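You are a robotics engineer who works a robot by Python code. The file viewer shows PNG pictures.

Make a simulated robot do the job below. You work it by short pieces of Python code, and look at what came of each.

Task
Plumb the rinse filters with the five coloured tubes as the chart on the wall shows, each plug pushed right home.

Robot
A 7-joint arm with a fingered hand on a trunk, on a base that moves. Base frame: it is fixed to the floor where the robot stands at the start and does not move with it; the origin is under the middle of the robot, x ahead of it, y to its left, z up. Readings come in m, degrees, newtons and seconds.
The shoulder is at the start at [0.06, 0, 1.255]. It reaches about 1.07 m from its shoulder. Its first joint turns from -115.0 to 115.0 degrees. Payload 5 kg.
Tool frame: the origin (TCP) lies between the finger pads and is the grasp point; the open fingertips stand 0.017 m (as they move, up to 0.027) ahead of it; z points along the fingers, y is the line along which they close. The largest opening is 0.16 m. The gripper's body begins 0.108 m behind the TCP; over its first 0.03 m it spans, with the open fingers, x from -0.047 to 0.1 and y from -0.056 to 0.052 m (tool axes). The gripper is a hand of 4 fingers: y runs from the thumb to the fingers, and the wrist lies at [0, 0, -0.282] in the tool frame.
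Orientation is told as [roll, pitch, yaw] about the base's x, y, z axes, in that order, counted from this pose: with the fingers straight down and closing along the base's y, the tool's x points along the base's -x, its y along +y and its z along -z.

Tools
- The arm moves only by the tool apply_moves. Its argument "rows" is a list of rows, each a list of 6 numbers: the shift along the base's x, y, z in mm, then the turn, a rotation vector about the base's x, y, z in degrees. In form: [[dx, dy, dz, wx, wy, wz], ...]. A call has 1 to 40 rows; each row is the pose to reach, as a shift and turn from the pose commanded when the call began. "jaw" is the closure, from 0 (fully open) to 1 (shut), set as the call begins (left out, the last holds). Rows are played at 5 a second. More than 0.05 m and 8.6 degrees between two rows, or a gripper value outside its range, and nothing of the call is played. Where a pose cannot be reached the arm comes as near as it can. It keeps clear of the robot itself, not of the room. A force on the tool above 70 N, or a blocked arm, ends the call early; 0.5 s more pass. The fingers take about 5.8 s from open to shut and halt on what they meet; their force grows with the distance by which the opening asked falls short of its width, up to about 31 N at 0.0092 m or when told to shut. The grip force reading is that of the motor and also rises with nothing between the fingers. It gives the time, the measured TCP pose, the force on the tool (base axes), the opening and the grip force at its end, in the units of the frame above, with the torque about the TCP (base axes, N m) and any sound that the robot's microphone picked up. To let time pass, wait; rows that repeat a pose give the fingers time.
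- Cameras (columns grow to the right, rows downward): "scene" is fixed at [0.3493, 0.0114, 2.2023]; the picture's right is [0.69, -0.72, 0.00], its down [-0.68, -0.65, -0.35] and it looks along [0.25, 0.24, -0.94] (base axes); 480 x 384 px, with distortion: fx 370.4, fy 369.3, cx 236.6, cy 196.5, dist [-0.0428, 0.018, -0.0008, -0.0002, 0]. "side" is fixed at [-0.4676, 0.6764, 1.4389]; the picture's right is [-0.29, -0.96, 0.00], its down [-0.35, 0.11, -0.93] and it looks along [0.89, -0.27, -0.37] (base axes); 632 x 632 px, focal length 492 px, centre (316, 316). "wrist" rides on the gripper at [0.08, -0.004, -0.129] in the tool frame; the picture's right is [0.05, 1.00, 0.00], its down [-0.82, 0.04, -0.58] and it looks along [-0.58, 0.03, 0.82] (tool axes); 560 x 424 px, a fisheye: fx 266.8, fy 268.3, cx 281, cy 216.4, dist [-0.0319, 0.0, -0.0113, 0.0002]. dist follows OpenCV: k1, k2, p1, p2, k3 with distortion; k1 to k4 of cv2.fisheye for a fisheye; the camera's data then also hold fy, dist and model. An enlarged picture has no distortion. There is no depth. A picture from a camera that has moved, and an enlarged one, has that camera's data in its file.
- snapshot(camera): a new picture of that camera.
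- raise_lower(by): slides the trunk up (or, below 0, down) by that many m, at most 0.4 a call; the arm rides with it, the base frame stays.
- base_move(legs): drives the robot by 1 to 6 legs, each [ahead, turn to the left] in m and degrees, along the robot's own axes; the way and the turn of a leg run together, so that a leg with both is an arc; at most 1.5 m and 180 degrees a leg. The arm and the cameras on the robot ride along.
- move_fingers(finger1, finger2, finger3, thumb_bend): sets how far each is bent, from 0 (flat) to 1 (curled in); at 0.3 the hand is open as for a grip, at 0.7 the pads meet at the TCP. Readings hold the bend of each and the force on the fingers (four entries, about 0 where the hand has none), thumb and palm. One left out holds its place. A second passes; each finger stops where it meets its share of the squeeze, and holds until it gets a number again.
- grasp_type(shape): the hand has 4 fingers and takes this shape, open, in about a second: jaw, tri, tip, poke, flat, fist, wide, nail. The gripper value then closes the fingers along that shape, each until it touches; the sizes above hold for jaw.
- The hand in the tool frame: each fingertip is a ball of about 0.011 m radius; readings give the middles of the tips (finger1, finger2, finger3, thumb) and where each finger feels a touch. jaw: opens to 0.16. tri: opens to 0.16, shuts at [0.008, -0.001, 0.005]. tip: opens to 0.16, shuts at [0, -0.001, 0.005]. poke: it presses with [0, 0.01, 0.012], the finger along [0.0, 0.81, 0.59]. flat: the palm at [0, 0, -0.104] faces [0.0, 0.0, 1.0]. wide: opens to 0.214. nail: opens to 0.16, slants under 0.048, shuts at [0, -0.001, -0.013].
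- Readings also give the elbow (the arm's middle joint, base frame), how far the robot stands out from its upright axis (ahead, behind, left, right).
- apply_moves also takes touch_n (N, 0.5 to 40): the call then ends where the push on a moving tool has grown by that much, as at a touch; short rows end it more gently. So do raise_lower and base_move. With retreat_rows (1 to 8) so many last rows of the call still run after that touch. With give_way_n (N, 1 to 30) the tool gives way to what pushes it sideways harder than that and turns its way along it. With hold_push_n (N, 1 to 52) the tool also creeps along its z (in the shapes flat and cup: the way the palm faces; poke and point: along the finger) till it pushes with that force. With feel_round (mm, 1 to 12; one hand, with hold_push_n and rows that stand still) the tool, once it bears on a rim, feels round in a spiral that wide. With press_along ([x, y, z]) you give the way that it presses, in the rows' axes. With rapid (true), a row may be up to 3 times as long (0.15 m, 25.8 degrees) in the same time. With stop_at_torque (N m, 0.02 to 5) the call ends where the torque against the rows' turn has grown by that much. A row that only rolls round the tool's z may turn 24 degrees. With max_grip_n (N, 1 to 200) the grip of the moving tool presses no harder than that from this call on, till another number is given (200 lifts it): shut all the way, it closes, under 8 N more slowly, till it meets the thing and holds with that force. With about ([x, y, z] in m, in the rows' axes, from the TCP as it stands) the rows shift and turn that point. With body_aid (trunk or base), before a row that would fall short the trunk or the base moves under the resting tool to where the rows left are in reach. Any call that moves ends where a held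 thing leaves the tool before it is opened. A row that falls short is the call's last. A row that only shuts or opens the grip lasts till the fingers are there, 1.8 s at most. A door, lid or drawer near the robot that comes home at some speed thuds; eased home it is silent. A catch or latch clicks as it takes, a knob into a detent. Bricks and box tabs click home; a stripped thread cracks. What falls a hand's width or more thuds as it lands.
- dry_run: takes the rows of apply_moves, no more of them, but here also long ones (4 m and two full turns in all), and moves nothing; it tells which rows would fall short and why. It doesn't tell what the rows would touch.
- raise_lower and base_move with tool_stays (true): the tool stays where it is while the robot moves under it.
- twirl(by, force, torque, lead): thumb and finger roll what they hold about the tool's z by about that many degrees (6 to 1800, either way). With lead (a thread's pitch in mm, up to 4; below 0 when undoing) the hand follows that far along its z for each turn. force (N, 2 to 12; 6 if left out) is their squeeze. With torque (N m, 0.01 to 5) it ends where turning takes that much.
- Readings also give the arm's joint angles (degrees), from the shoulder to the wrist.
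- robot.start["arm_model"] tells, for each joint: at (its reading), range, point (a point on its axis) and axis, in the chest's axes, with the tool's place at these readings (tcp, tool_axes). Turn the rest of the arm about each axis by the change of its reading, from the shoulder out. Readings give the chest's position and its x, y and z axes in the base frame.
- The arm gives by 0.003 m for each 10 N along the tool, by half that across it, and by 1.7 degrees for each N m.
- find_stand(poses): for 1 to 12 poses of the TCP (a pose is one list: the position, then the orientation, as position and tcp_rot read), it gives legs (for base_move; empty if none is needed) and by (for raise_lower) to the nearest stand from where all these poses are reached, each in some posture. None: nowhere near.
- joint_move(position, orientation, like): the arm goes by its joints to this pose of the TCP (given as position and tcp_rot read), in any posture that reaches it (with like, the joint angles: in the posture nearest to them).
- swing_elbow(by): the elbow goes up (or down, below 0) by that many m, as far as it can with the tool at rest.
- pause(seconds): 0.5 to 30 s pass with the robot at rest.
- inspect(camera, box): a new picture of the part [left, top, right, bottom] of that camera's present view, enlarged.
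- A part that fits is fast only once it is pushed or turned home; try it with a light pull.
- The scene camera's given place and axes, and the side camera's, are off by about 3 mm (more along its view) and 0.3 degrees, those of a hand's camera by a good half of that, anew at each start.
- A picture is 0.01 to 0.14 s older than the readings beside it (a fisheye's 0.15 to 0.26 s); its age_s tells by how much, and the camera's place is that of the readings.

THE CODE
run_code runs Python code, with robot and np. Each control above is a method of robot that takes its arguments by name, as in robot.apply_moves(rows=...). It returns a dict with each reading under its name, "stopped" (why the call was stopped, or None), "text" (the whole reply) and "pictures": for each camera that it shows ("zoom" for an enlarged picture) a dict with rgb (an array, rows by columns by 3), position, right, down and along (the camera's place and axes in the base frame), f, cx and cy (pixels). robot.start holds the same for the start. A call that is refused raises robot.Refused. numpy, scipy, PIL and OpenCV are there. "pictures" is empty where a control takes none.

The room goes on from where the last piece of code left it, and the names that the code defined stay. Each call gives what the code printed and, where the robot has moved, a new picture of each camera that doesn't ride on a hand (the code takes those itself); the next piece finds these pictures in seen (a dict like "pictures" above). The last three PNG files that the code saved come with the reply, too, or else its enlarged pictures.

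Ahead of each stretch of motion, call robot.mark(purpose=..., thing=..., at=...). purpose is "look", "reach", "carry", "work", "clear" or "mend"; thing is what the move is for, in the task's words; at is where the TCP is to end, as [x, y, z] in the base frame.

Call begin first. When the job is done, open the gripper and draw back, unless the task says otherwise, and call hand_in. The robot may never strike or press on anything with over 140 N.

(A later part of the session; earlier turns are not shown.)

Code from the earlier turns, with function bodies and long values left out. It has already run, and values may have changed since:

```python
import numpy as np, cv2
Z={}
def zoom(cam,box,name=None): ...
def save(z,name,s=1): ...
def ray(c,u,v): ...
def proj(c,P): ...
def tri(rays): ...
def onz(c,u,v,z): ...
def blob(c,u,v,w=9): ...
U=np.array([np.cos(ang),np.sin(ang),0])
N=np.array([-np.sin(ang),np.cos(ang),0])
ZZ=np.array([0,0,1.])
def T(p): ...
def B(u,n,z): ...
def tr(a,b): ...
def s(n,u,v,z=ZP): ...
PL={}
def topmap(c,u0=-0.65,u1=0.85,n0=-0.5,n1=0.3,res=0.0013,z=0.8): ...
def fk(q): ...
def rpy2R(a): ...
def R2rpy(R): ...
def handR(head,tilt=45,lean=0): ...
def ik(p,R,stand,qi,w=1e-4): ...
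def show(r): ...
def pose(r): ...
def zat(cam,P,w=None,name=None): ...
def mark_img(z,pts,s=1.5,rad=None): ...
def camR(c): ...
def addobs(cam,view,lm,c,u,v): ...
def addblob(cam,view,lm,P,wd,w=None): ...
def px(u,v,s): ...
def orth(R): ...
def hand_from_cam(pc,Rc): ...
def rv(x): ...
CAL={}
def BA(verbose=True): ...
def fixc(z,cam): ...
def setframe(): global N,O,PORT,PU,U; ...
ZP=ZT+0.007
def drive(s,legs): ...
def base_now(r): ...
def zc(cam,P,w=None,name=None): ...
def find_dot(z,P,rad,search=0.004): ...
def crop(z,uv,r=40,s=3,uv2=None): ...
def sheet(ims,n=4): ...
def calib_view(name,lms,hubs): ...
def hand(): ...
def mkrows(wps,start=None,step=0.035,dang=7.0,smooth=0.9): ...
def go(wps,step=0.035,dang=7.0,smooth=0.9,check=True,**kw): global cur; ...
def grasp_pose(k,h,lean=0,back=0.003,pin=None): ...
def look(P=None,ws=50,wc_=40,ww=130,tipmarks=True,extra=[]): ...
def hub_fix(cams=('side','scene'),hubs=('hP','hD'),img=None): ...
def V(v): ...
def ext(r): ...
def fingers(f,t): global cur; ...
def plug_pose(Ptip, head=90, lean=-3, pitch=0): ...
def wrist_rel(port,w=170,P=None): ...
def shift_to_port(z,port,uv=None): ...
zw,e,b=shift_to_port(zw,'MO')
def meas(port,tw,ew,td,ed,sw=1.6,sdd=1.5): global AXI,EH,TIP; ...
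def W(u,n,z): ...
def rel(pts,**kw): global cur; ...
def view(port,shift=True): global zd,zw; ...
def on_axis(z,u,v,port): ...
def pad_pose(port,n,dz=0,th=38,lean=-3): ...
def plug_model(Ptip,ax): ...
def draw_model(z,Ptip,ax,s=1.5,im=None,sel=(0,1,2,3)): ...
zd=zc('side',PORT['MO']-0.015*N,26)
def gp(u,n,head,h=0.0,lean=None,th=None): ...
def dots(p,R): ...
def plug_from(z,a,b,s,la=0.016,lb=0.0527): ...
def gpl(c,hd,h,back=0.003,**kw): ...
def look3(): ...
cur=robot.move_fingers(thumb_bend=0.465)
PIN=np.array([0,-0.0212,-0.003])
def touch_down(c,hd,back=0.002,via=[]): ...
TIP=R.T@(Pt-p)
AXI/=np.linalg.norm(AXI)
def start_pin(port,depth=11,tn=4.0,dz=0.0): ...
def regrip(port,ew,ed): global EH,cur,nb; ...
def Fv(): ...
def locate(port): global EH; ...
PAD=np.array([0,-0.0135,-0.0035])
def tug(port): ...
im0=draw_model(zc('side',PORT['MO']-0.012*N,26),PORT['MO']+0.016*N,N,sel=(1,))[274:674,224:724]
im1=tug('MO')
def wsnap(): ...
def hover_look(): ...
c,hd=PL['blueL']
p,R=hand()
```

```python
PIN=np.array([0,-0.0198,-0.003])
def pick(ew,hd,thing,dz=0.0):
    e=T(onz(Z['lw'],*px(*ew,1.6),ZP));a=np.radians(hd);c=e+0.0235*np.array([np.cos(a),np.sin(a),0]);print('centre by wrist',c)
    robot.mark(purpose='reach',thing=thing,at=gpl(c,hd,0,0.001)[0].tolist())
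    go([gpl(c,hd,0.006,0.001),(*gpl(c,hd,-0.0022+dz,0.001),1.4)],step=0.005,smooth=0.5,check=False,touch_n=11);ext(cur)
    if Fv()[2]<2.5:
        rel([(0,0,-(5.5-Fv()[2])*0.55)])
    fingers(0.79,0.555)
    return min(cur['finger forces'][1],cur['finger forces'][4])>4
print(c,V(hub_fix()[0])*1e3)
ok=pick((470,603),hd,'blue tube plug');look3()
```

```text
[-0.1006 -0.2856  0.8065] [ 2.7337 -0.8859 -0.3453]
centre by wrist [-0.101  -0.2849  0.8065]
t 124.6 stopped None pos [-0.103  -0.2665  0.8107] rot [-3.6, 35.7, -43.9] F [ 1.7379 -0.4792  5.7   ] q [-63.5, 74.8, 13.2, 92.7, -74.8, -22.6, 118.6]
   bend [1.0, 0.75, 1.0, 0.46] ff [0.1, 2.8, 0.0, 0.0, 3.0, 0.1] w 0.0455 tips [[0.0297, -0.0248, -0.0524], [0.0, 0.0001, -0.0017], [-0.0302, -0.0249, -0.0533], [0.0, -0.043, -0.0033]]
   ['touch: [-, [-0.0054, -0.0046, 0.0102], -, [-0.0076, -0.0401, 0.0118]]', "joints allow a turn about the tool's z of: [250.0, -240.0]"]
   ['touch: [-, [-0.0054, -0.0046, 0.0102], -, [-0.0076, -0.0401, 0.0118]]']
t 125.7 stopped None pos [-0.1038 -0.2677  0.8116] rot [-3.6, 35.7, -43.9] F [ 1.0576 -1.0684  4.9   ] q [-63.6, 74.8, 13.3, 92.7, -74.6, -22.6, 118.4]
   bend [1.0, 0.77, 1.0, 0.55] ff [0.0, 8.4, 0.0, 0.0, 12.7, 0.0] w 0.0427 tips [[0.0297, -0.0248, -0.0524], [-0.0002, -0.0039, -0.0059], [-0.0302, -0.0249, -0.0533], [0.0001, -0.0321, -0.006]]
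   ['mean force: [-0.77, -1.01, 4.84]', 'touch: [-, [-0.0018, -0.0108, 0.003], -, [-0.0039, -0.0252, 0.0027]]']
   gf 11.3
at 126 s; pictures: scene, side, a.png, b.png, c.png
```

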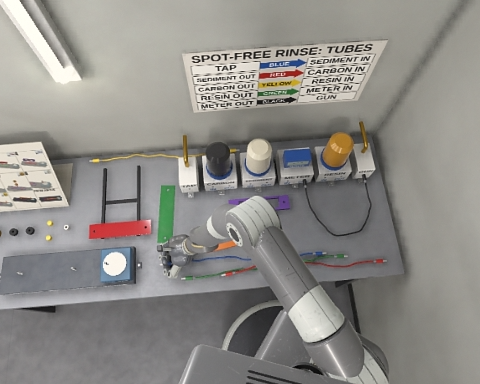

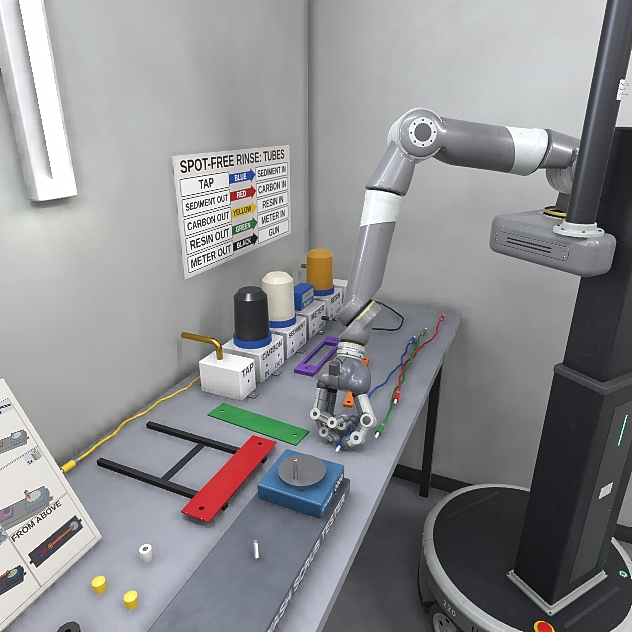

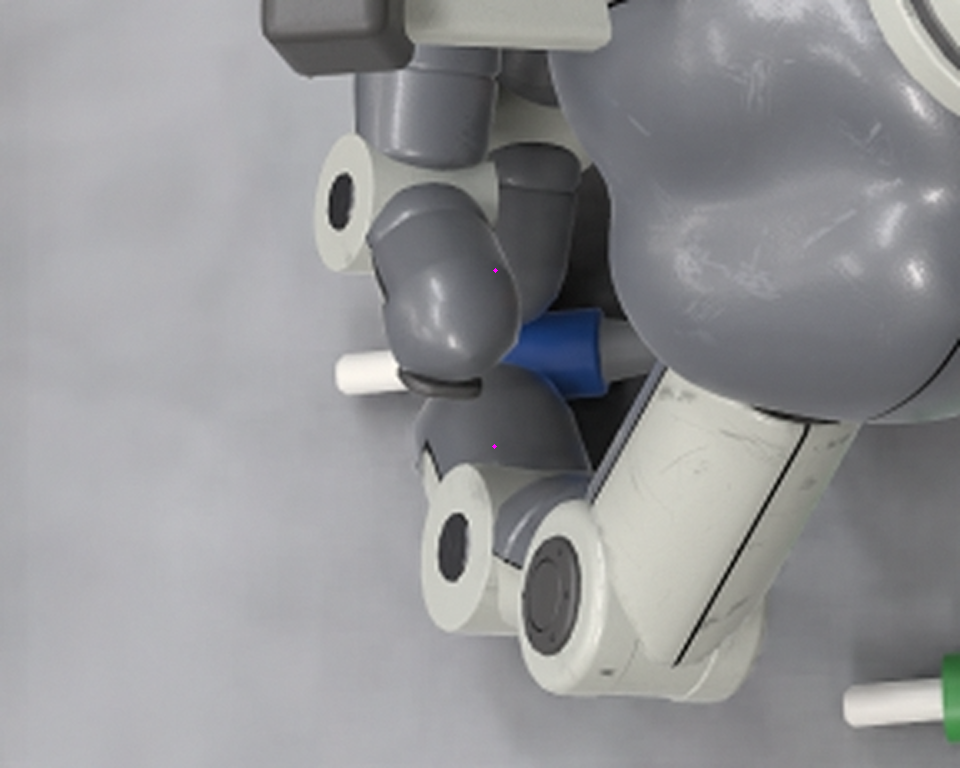

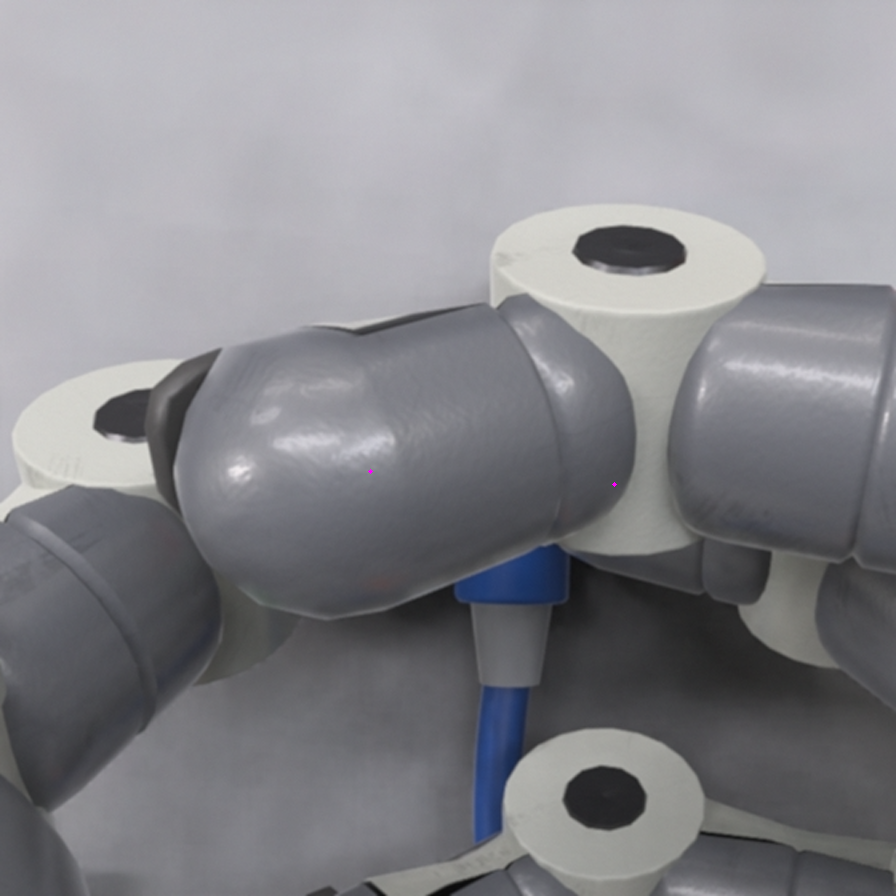

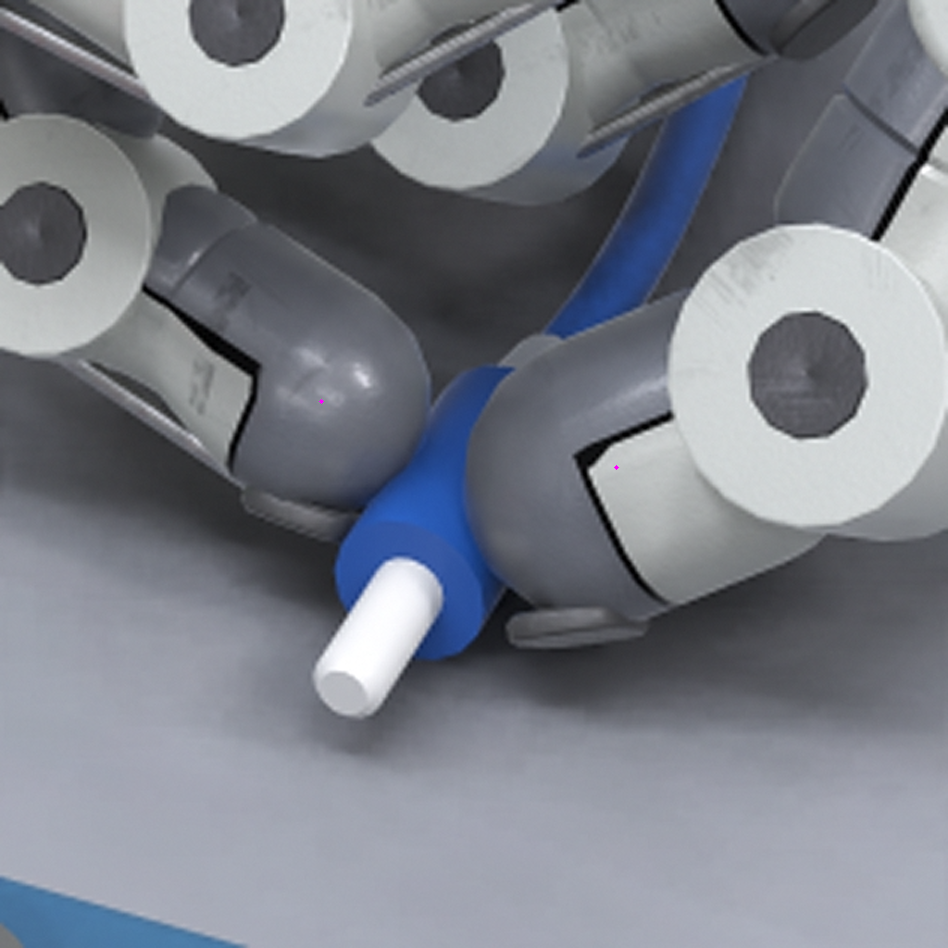

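```python
def held(ew,hd):
    global TIP,AXI
    p,R=Z['lw']['H'];Pe=onz(Z['lw'],*px(*ew,1.6),ZP);a=np.radians(hd);ax=np.cos(a)*U+np.sin(a)*N
    TIP=R.T@(Pe+0.0527*ax-p);AXI=R.T@ax;print('TIP',TIP,'AXI',AXI)
def pp(P,head=90,pitch=0): return plug_pose(P,head,lean=2.5,pitch=pitch)
held((507,686),180)
p,R=hand()
robot.mark(purpose='carry',thing='blue tube plug',at=pp(PORT['TAP']-0.012*N)[0].tolist())
wps=[(p+0.018*ZZ,R,3),pp(B(-0.09,-0.24,0.90),160),pp(B(-0.015,-0.10,0.915),108),pp(PORT['TAP']-0.04*N+0.02*ZZ),(*pp(PORT['TAP']-0.013*N),1.6)]
go(wps,step=0.032,dang=6.5,smooth=0.7);ext(cur)
view('TAP');save(mark_img(zc('scene',PORT['TAP']-0.03*N,30,'ls'),[PORT['TAP']],2),'c')
```

```text
TIP [ 0.0167 -0.0167  0.0179] AXI [ 0.8096 -0.0136  0.5868]
dry: 19 every row is in reach
fingertips at the last pose, as now bent (base frame): [[0.576, 0.494, 0.903], [0.592, 0.484, 0.847], [0.543, 0.459, 0.868], [0.572, 0.503, 0.847]]
t 130.1 stopped None pos [ 0.0181 -0.0359  0.8416] rot [-2.7, 35.7, -133.2] F [ 0.1816  0.5541 -0.4   ] q [-93.6, 78.4, -27.8, 81.6, 34.6, -1.9, 114.0]
   bend [1.0, 0.78, 1.0, 0.55] ff [0.0, 8.4, 0.0, 0.0, 7.9, 0.0] w 0.0428 tips [[0.0297, -0.0248, -0.0524], [-0.0002, -0.0039, -0.0059], [-0.0302, -0.0249, -0.0533], [0.0001, -0.0321, -0.006]]
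   ['touch: [-, [-0.0042, -0.0109, 0.003], -, [-0.0013, -0.0237, -0.0002]]', "joints allow a turn about the tool's z of: [110.0, -240.0]"]
   ['touch: [-, [-0.0042, -0.0109, 0.003], -, [-0.0013, -0.0237, -0.0002]]']
shift [-0.5921  1.9585  0.6278]
at 131 s; pictures: scene, side, a.png, b.png, c.png
```

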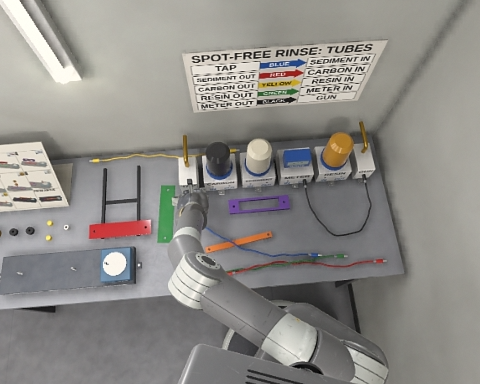

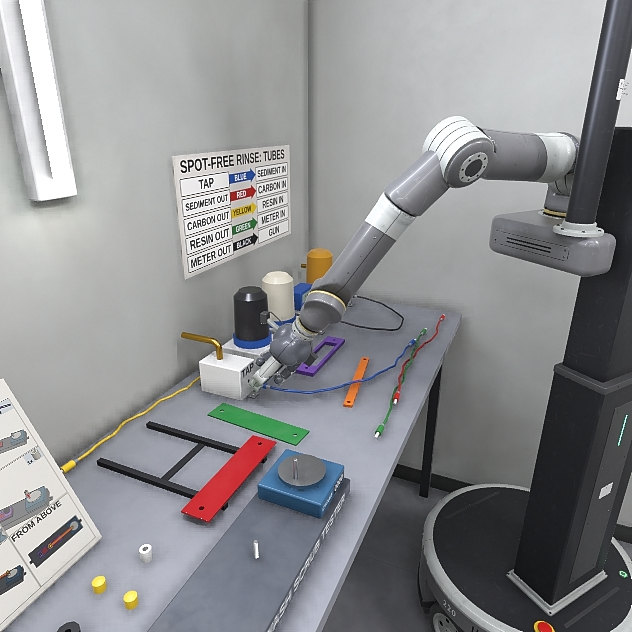

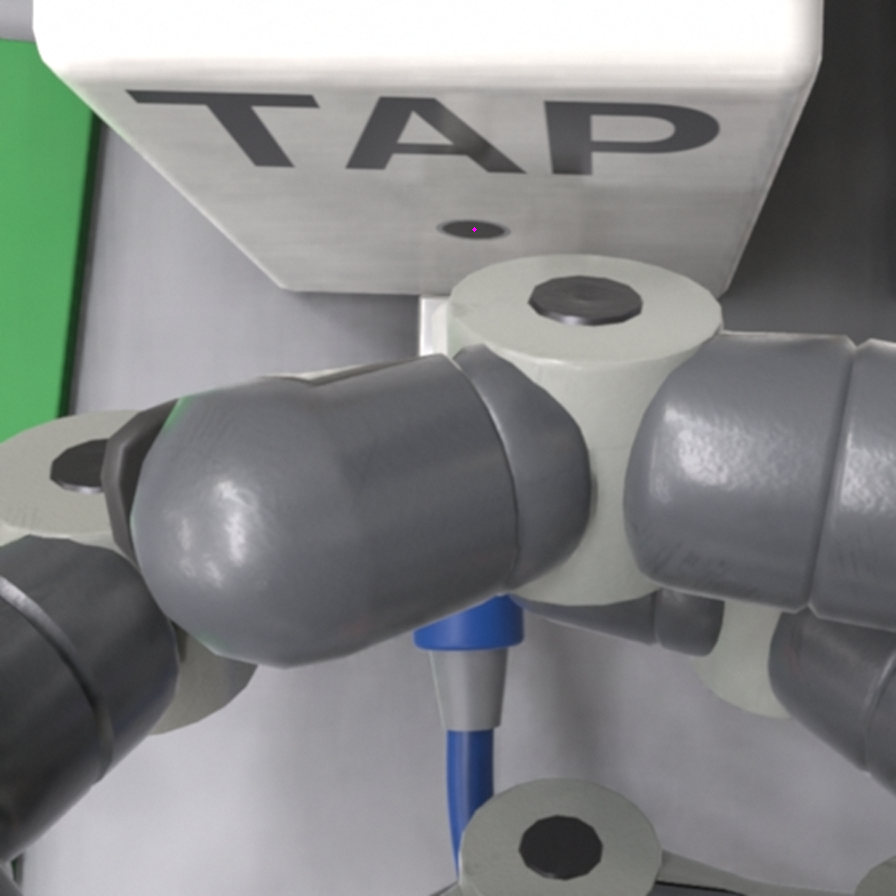

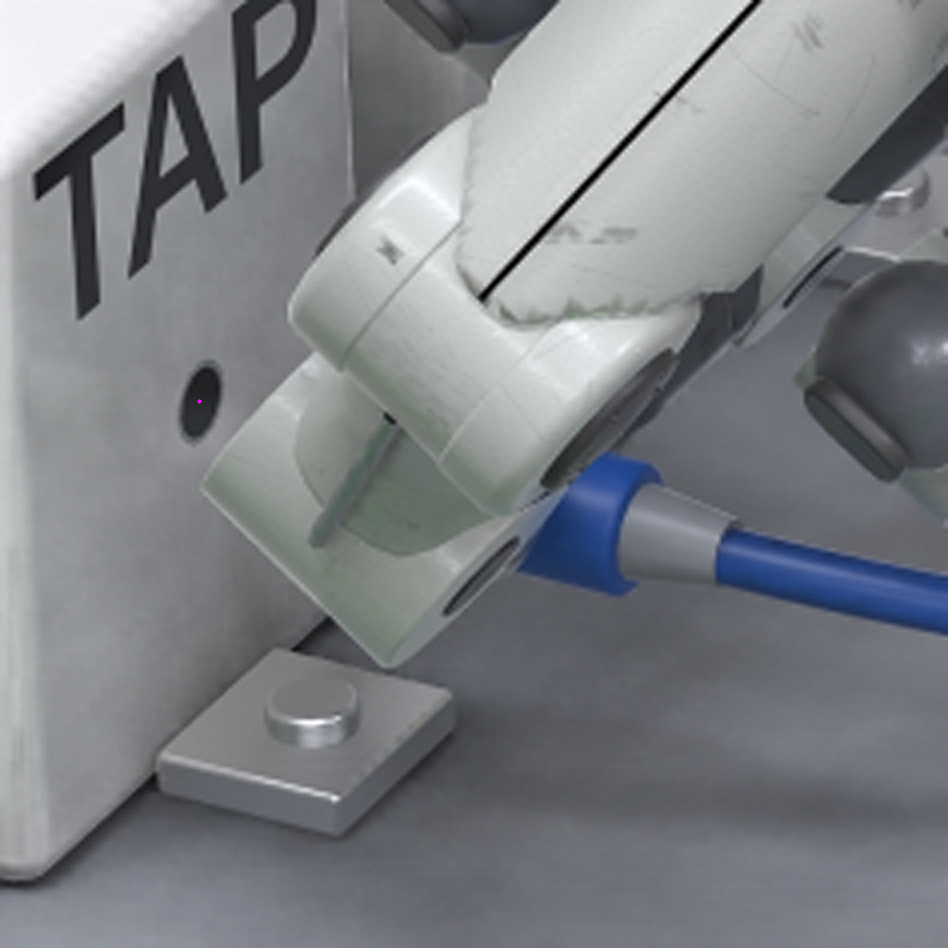

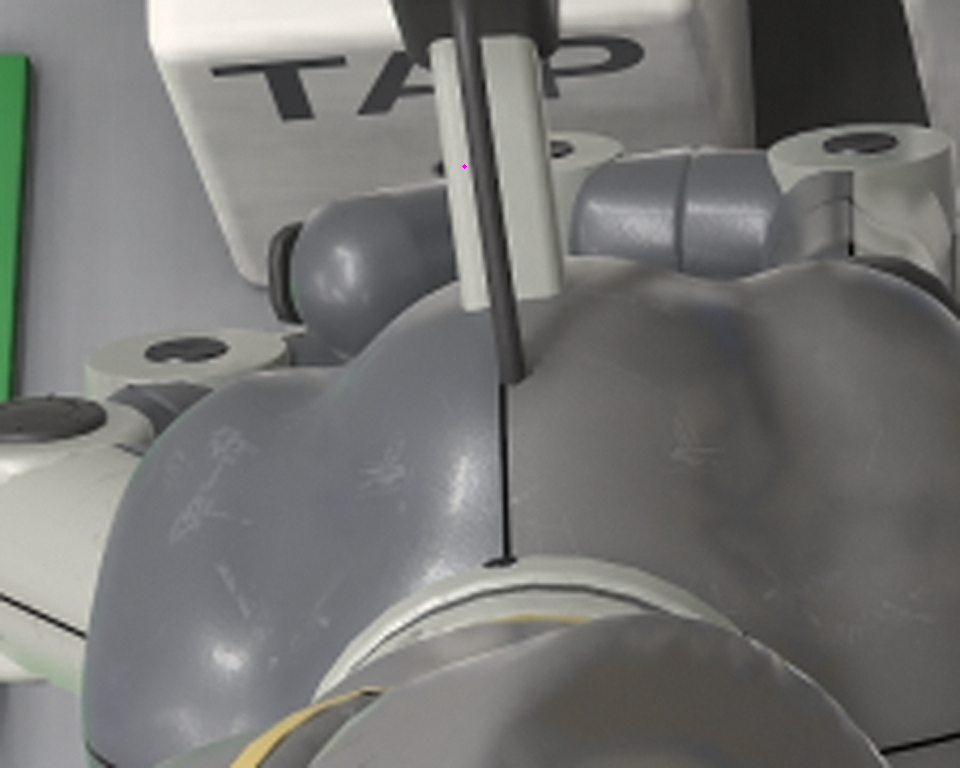

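```python
TIP0,AXI0=TIP.copy(),AXI.copy()
def meas2(port,tw,ew,ed,drop=0.0005,im=True):
    global TIP,AXI,EH
    p,R=zw['H'];EH=zw['position']-(p+R@CAL['m'][0])
    Pe,e2=tri([ray(zw,*px(*ew,1.6)),ray(zd,*px(*ed,1.5))])
    s=(np.array([0,-0.017,-0.006])-TIP0)@AXI0;Pg=p+EH+R@(TIP0+AXI0*s)-drop*ZZ
    zt=Pe[2]+(Pg[2]-Pe[2])*0.0527/(0.0527+s)
    Pt=onz(zw,*px(*tw,1.6),zt);d=V(Pt-Pe)
    print('tip-port mm',V(Pt-PORT[port])*1e3,'tail',V(Pe-PORT[port])*1e3,'len',np.linalg.norm(d),'head',np.degrees(np.arctan2(d[1],d[0])),'pitch',np.degrees(np.arcsin(d[2]/np.linalg.norm(d))),'res',e2[0])
    TIP=R.T@(Pt-p-EH);AXI=R.T@(Pt-Pe);AXI/=np.linalg.norm(AXI)
    q=proj(zd,np.array([Pt,Pe]));print('slope',(q[1,1]-q[0,1])/(q[1,0]-q[0,0]))
    q=proj(zd,np.array([Pe+0.05*N,Pe]));print('level slope',(q[1,1]-q[0,1])/(q[1,0]-q[0,0]))
    return Pt,Pe
Pt,Pe=meas2('TAP',(463,302),(470,730),(727,555))
im=zd['rgb'].astype(float);bl=(im[...,2]-im[...,0])/(im.sum(2)+1)
def edge(xs,y0,y1,sign):
    out=[]
    for x in xs:
        col=bl[y0:y1,x];th=(col.max()+col.min())/2
        idx=np.where((col[:-1]-th)*(col[1:]-th)<=0)[0];i=idx[0] if sign>0 else idx[-1]
        out.append(y0+i+(th-col[i])/(col[i+1]-col[i]))
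    return np.polyfit(xs,out,1)
print(edge(np.arange(352,408),365,410,-1),edge(np.arange(407,428),292,320,1))
save(draw_model(zd,Pt,(Pt-Pe)/np.linalg.norm(Pt-Pe)),'b')
```

```text
tip-port mm [-1.0849 -8.8465 -0.3824] tail [  0.7543 -61.4419  -3.9522] len 0.052748477949545396 head 92.00277258115442 pitch 3.8805039013085727 res 0.0001742597998873368
slope 0.27871511186103426
level slope 0.23560368922564878
[  0.2525 292.37  ] [  0.2551 198.6533]
at 131 s; pictures: b.png
```

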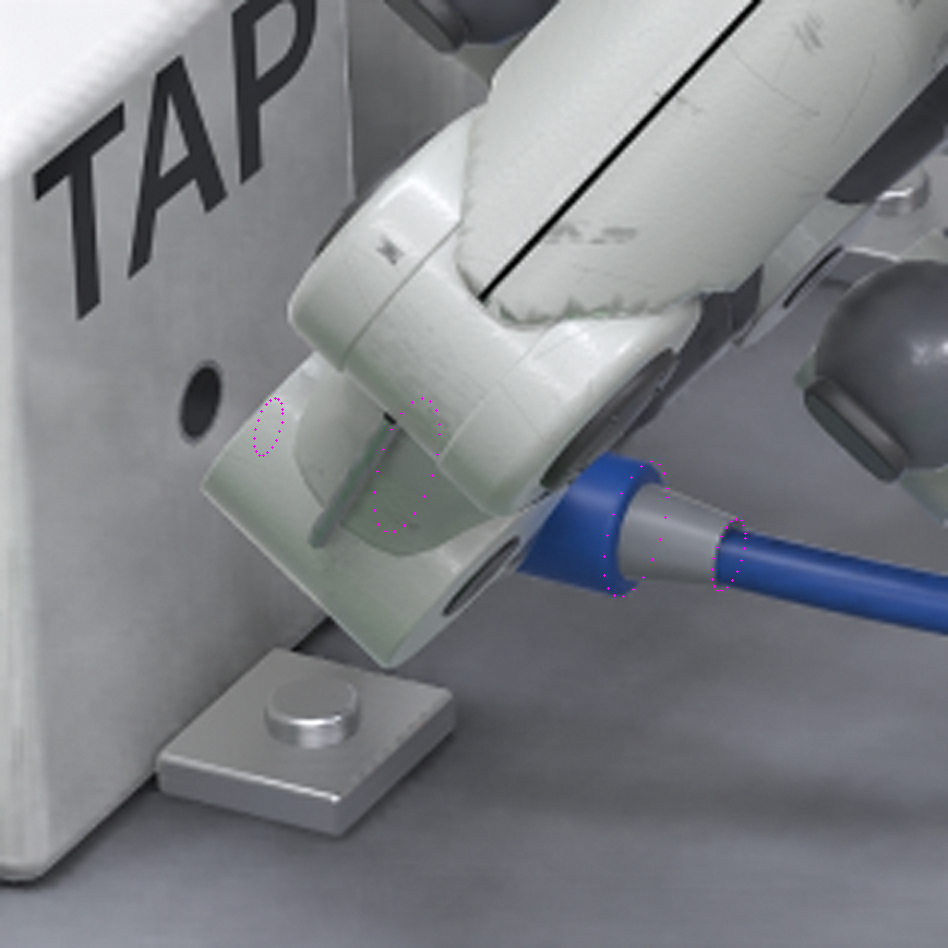

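```python
Pt,Pe=meas2('TAP',(463,302),(470,730),(727,555),0.0011)
start_pin('TAP',dz=0.4)
view('TAP',False)
```

```text
tip-port mm [-1.2331 -8.5587 -1.6421] tail [  0.7543 -61.4419  -3.9522] len 0.05297086425980778 head 92.15224228064707 pitch 2.499462290542475 res 0.0001742597998873368
slope 0.25367999331241187
level slope 0.23560368922564878
t 132.3 stopped stopped in row 6: the held thing left the tool; the commanded pose is now the measured one pos [ 0.0192 -0.0157  0.8431] rot [-2.7, 35.5, -133.1] F [-0.2065  0.0857 -0.2   ] q [-92.2, 79.6, -28.7, 78.2, 33.9, 0.6, 112.9]
   bend [1.0, 0.79, 1.0, 0.57] ff [0.1, 0.0, 0.0, 0.1, 0.0, 0.0] w 0.0411 tips [[0.0297, -0.0248, -0.0517], [-0.0004, -0.0086, -0.0091], [-0.0302, -0.0249, -0.0533], [0.0002, -0.0281, -0.0047]]
   ['stopped in row 6: the held thing left the tool; the commanded pose is now the measured one']
at 132 s; pictures: scene, side, a.png, b.png
```

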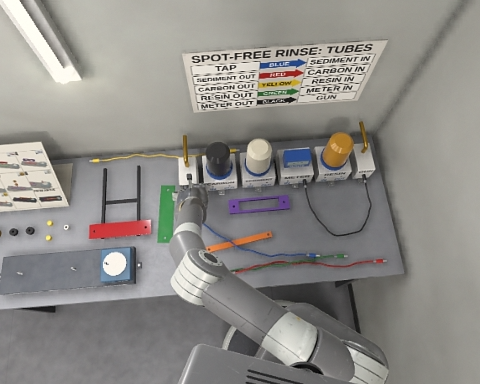

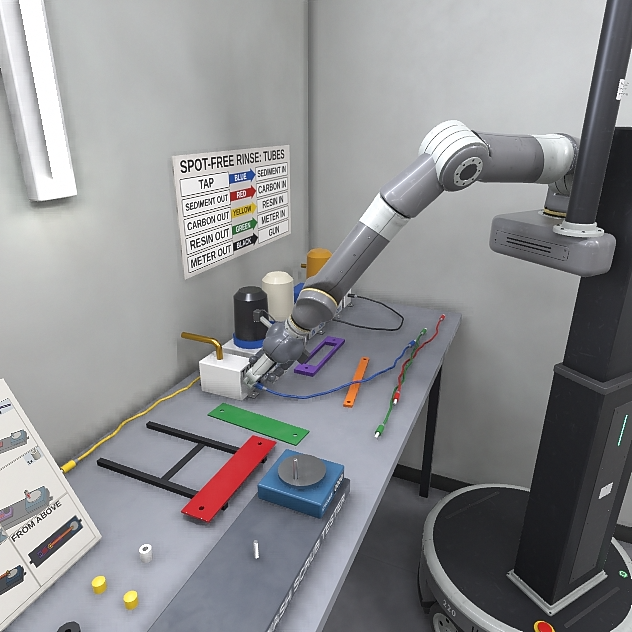

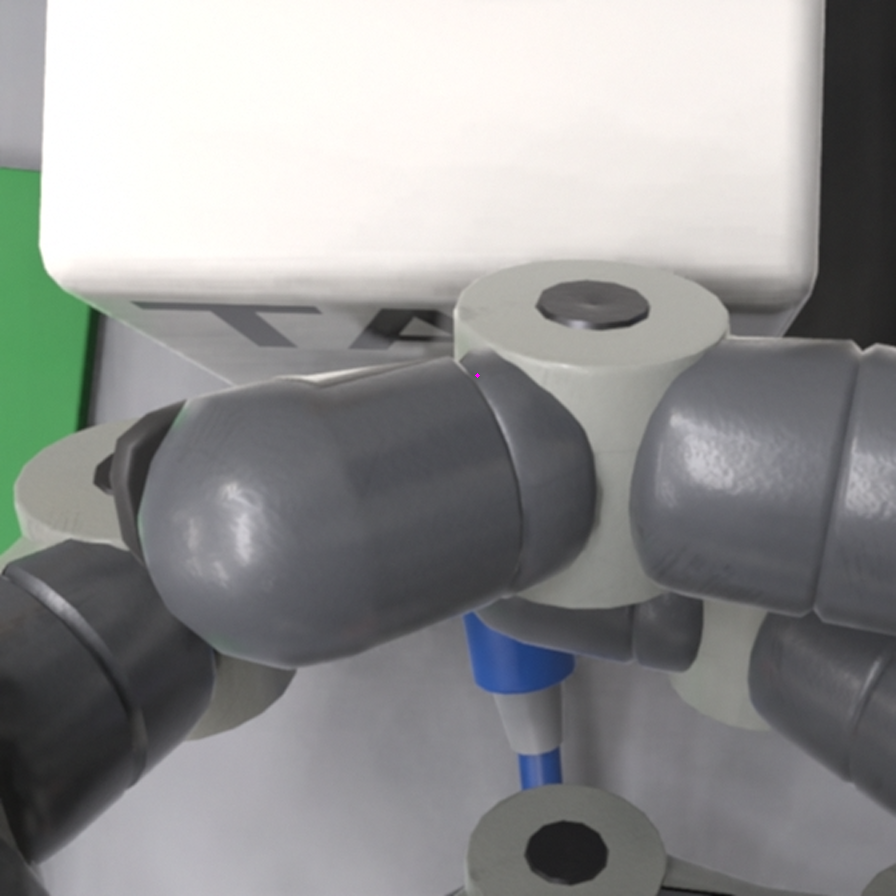

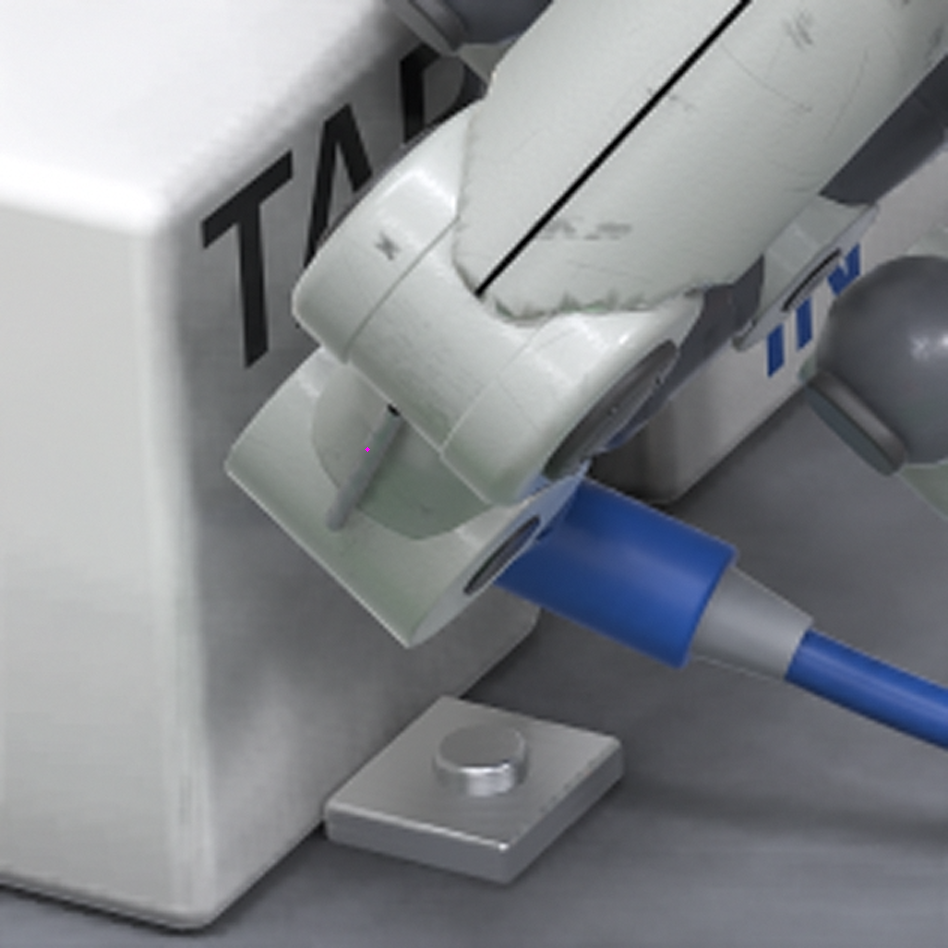

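```python
zw2=dict(zw);zw2['position']=zw['position']+EH
Pe,e=tri([ray(zw2,*px(538,750,1.6)),ray(zd,*px(797,650,1.5))]);d=V(PORT['TAP']-Pe);L=np.linalg.norm(d)
print(V(Pe-PORT['TAP'])*1e3,e,'depth',0.0527-L,'head',np.degrees(np.arctan2(d[1],d[0])),'pitch',np.degrees(np.arcsin(d[2]/L)))
ax=(PORT['TAP']-Pe)/L
z=zc('side',hand()[0]+hand()[1]@(TIP-0.02*AXI),26)
save(draw_model(z,Pe+0.0527*ax,ax),'b');print(np.abs(z['rgb'].astype(float)-zd['rgb']).mean())
save(locate('CI'),'a')
```

```text
[  7.2553 -46.0011 -16.5352] [np.float64(0.0001984595667919353), np.float64(0.00019845956679215987)] depth 0.0032818054007967556 head 98.96287797198244 pitch 19.548101352182112
0.814391056454628
hand err [ 4.9335 -1.9482  1.8714] [ 191.1958  281.2418 7263.3333]
at 132 s; pictures: b.png, a.png
```

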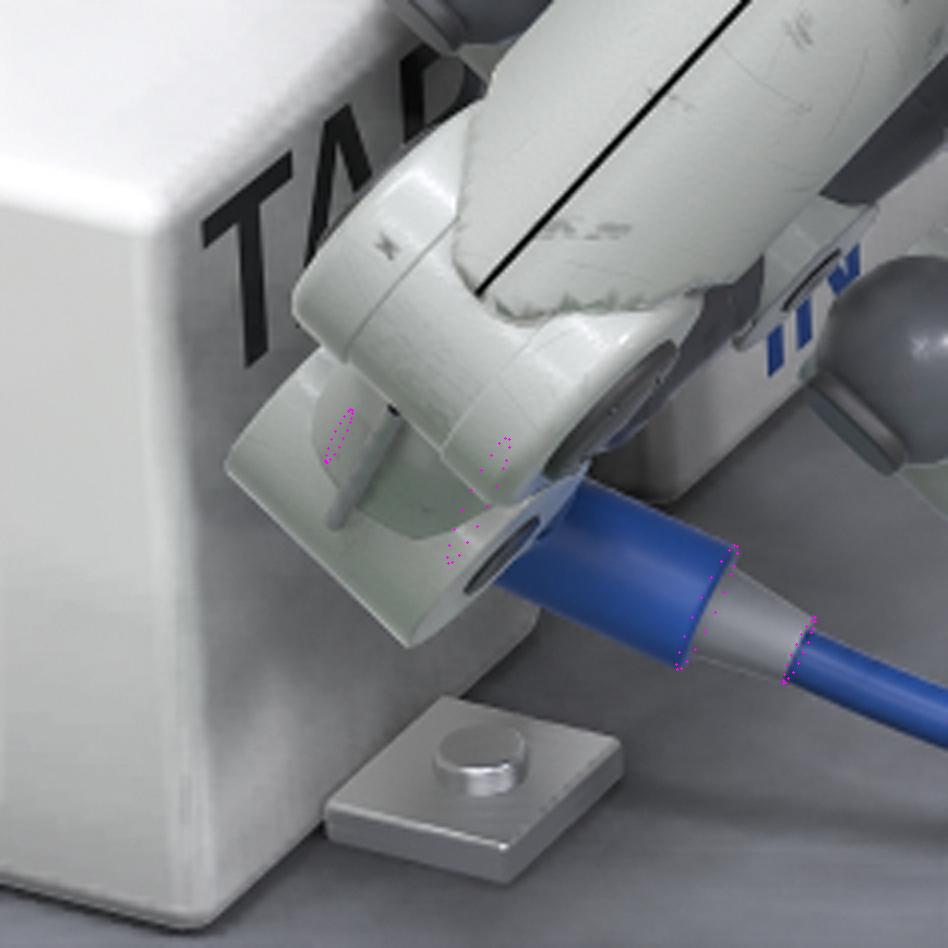

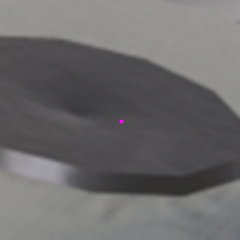

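```python
EH=W(-0.0006,0.002,0.0006)
Pg=PORT['TAP']-ax*0.0455
Rg=handR(96,34,0);pg=Pg-Rg@PAD-EH
robot.mark(purpose='mend',thing='blue tube plug in TAP',at=pg.tolist())
st=hand()
mid=(pg+W(-0.002,0.0,0.021),Rg)
cur=robot.apply_moves(rows=mkrows([mid],st,step=0.014,dang=4));show(cur)
fingers(0.72,0.495)
cur=robot.apply_moves(rows=mkrows([(pg,Rg)],mid,step=0.012,dang=4));show(cur)
view('TAP',False)
p,R=hand();save(mark_img(zw,[PORT['TAP']]+dots(p,R),1.6),'a');save(draw_model(zd,Pe+0.0527*ax,ax,im=mark_img(zd,[p+EH+R@PAD],1.5)),'b')
```

```text
t 133.6 stopped None pos [ 0.0186 -0.039   0.8426] rot [-0.2, 33.8, -124.7] F [-0.0553  0.2167 -0.2   ] q [-88.8, 75.5, -22.2, 83.1, 28.8, -3.8, 107.7]
   bend [1.0, 0.79, 1.0, 0.57] ff [0.0, 0.0, 0.0, 0.0, 0.0, 0.0] w 0.0411 tips [[0.0297, -0.0248, -0.0517], [-0.0004, -0.0086, -0.0091], [-0.0302, -0.0249, -0.0533], [0.0002, -0.0281, -0.0047]]
t 134.6 stopped None pos [ 0.0186 -0.0388  0.8428] rot [-0.3, 33.9, -124.9] F [0.4434 0.2517 0.6   ] q [-88.7, 75.5, -22.2, 83.1, 28.8, -3.7, 107.7]
   bend [1.0, 0.72, 1.0, 0.44] ff [0.0, 0.1, 0.0, 0.0, 0.0, 0.0] w 0.0462 tips [[0.0297, -0.0248, -0.0517], [0.0002, 0.0064, 0.0029], [-0.0302, -0.0249, -0.0533], [0.0, -0.042, -0.0022]]
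   ['mean force: [0.12, 0.06, -0.2]']
   gf 0.0
t 135.8 stopped None pos [ 0.0226 -0.0392  0.822 ] rot [-0.4, 33.9, -124.9] F [-0.0803  0.8565  0.8   ] q [-88.2, 78.1, -21.8, 81.3, 29.5, -4.7, 107.9]
   bend [1.0, 0.72, 1.0, 0.44] ff [0.0, 0.0, 0.1, 0.1, 0.1, 0.0] w 0.0462 tips [[0.0297, -0.0248, -0.0517], [0.0002, 0.0062, 0.004], [-0.0302, -0.0249, -0.0533], [0.0, -0.042, -0.0022]]
at 136 s; pictures: scene, side, a.png, b.png
```

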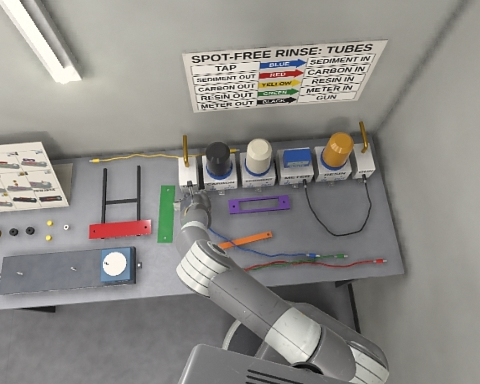

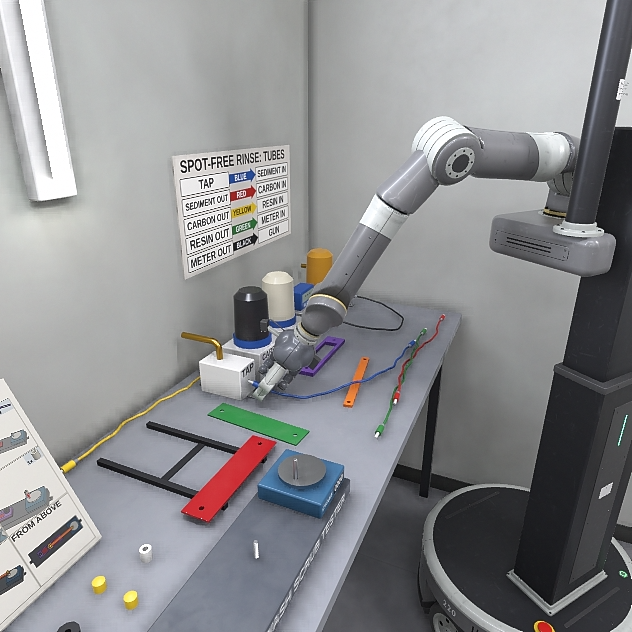

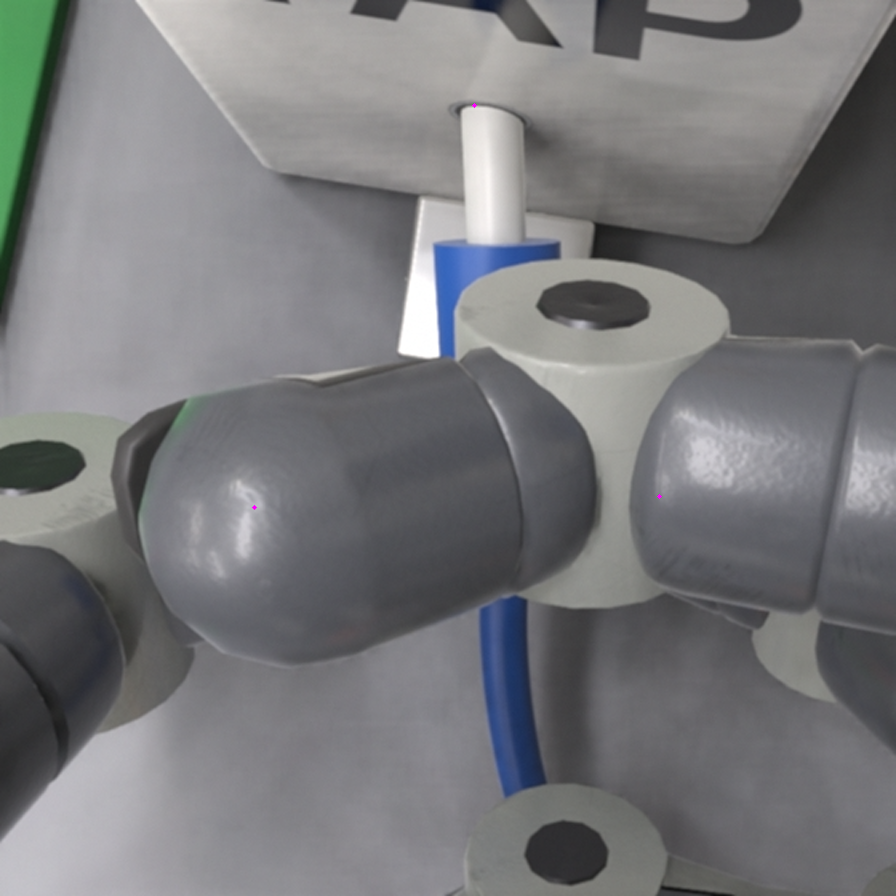

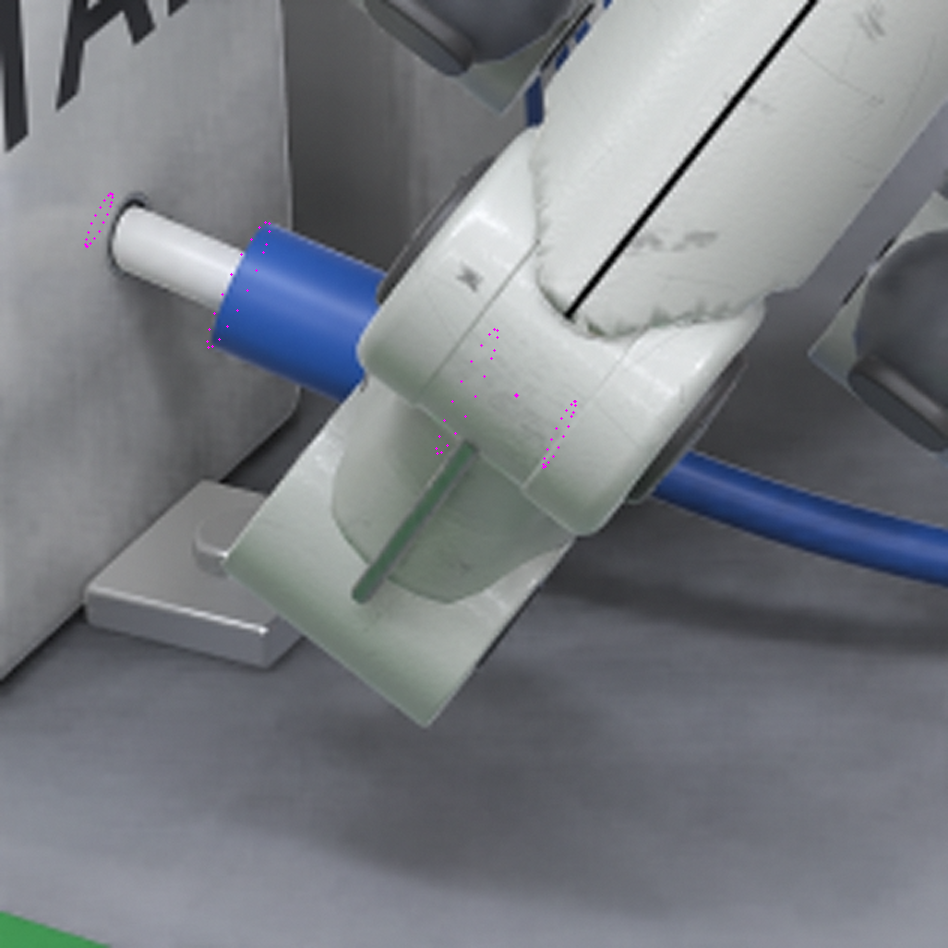

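```python
fingers(0.79,0.595)
robot.mark(purpose='work',thing='blue tube plug into TAP',at=pad_pose('TAP',-0.031,0,38,0)[0].tolist())
EH=W(-0.0016,0.0012,0.0006);st=hand();P0_=st[0]+EH+st[1]@PAD;d0=V(P0_-PORT['TAP']);print(d0)
L0=np.linalg.norm(d0);wps=[]
for s,L in [(0.35,L0-0.001),(0.7,L0-0.002),(1,L0-0.003),(1,L0-0.012)]:
    d=d0/L0*(1-s)+np.array([0,-1,0.0])*s;d/=np.linalg.norm(d);R=handR(96-6*s,34+4*s,0)
    wps.append((PORT['TAP']+W(*d)*L-R@PAD-EH,R))
cur=robot.apply_moves(rows=mkrows(wps,st,step=0.005,smooth=0.3),touch_n=15);show(cur);ext(cur)
view('TAP',False);save(draw_model(zd,PORT['TAP']+0.016*N,N,sel=(1,)),'b')
```

```text
t 137.8 stopped None pos [ 0.022  -0.0398  0.8235] rot [-0.1, 33.7, -124.7] F [-0.8572 -2.0653 -2.2   ] q [-88.3, 78.0, -21.8, 81.3, 29.4, -4.4, 107.8]
   bend [1.0, 0.78, 1.0, 0.61] ff [0.0, 0.1, 0.0, 0.0, 0.1, 0.0] w 0.0402 tips [[0.0297, -0.0248, -0.0517], [-0.0002, -0.0066, -0.006], [-0.0304, -0.0254, -0.0532], [0.0002, -0.0231, -0.0059]]
   ['mean force: [-0.99, -0.01, -0.28]']
   gf 0.1
[ 0.0069 -0.0424 -0.0136]
t 139.9 stopped stopped in row 7: the force on the tool changed by as much as was asked; the commanded pose now lies on the row's line, as far along as the tool got pos [ 0.015  -0.0407  0.8345] rot [-0.2, 38.0, -130.9] F [ 0.3813 -4.5645 -4.    ] q [-98.1, 81.5, -31.6, 81.6, 39.0, -2.8, 113.9]
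   bend [1.0, 0.78, 1.0, 0.61] ff [0.0, 0.0, 0.0, 0.0, 0.0, 0.0] w 0.0403 tips [[0.0297, -0.0248, -0.0517], [0.0004, -0.0049, -0.0069], [-0.0307, -0.026, -0.0539], [0.0009, -0.0243, -0.0069]]
   ["stopped in row 7: the force on the tool changed by as much as was asked; the commanded pose now lies on the row's line, as far along as the tool got"]
at 140 s; pictures: scene, side, a.png, b.png
```

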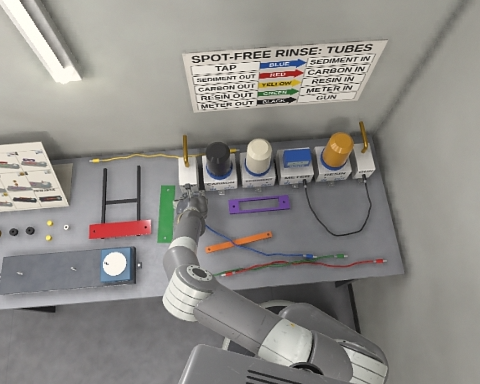

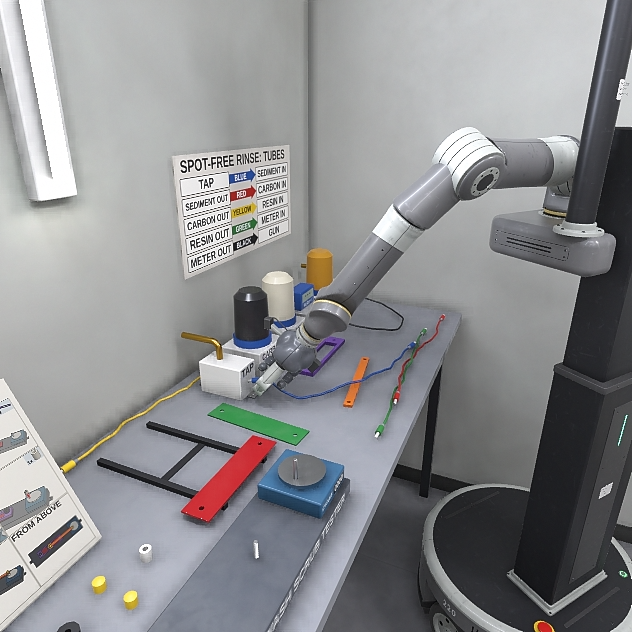

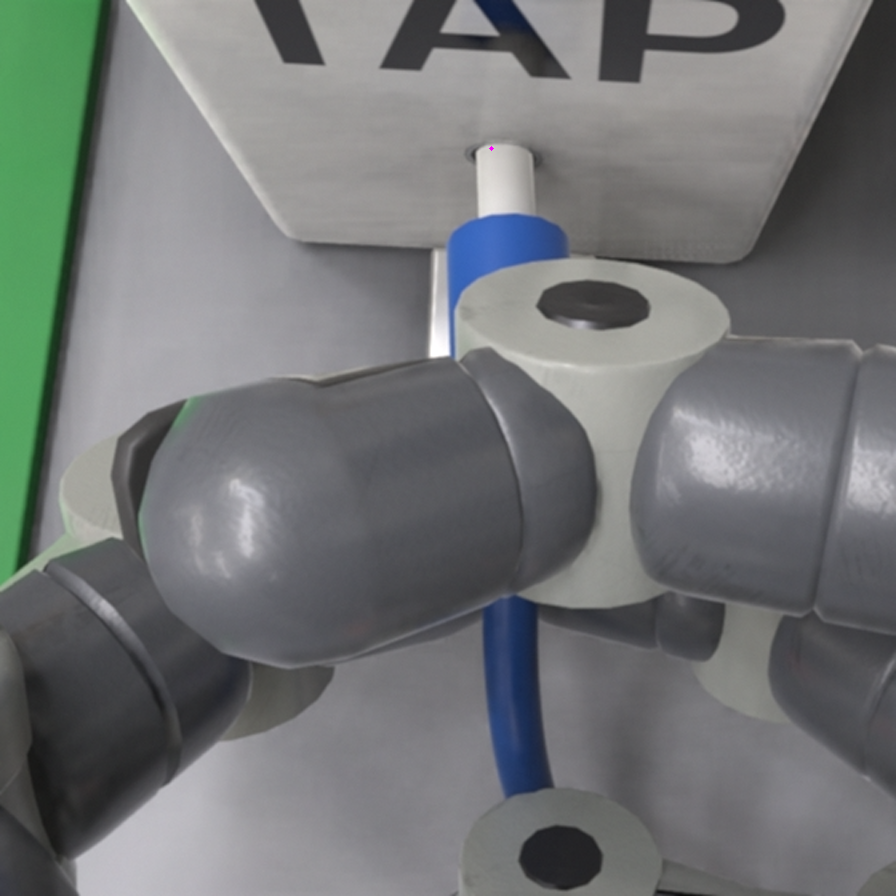

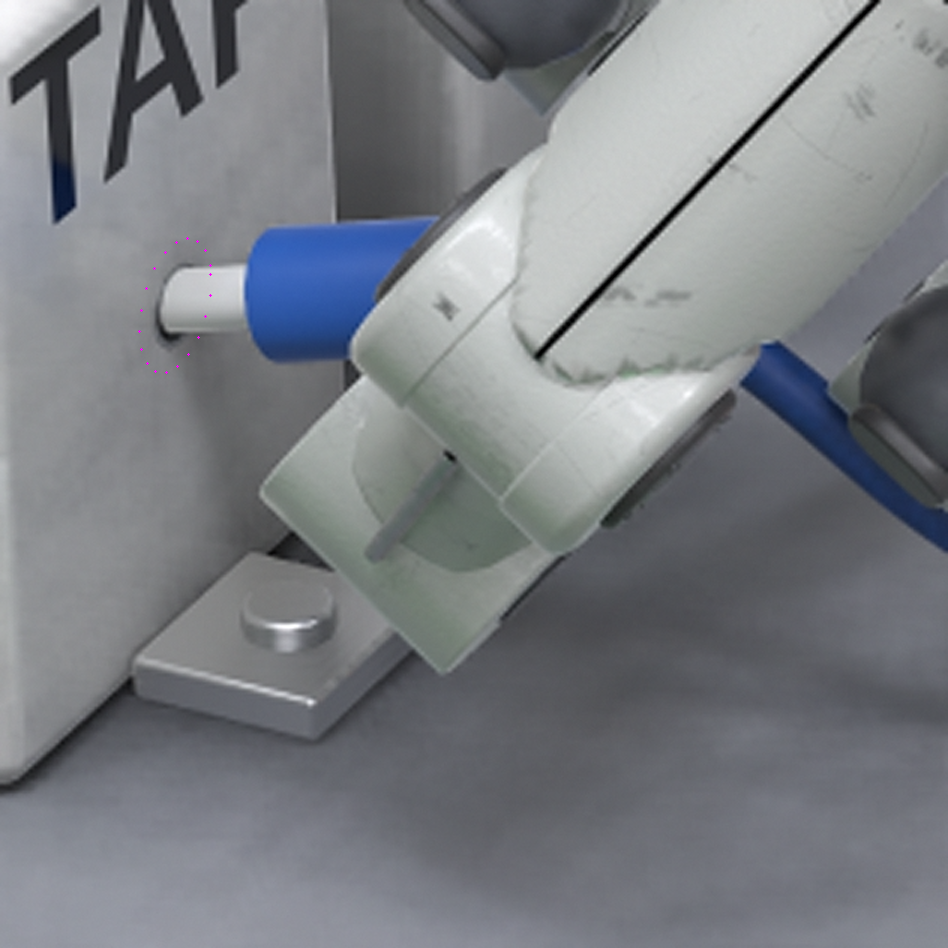

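```python
robot.mark(purpose='mend',thing='blue tube plug in TAP',at=pad_pose('TAP',-0.031,-0.003,38,0)[0].tolist())
fingers(0.715,0.49)
view('TAP',False)
```

```text
t 141.8 stopped None pos [ 0.015  -0.0403  0.8353] rot [-0.2, 38.0, -130.8] F [-0.7708  0.1262  0.1   ] q [-98.1, 81.4, -31.8, 81.5, 38.9, -2.5, 113.8]
   bend [1.0, 0.71, 1.0, 0.44] ff [0.1, 0.1, 0.0, 0.0, 0.0, 0.0] w 0.0466 tips [[0.0297, -0.0248, -0.0517], [0.0002, 0.0085, 0.0038], [-0.0296, -0.0249, -0.0526], [-0.0001, -0.0433, -0.0021]]
   ['mean force: [-0.83, -0.98, -0.06]']
   gf 0.1
at 142 s; pictures: scene, side, a.png, b.png
```

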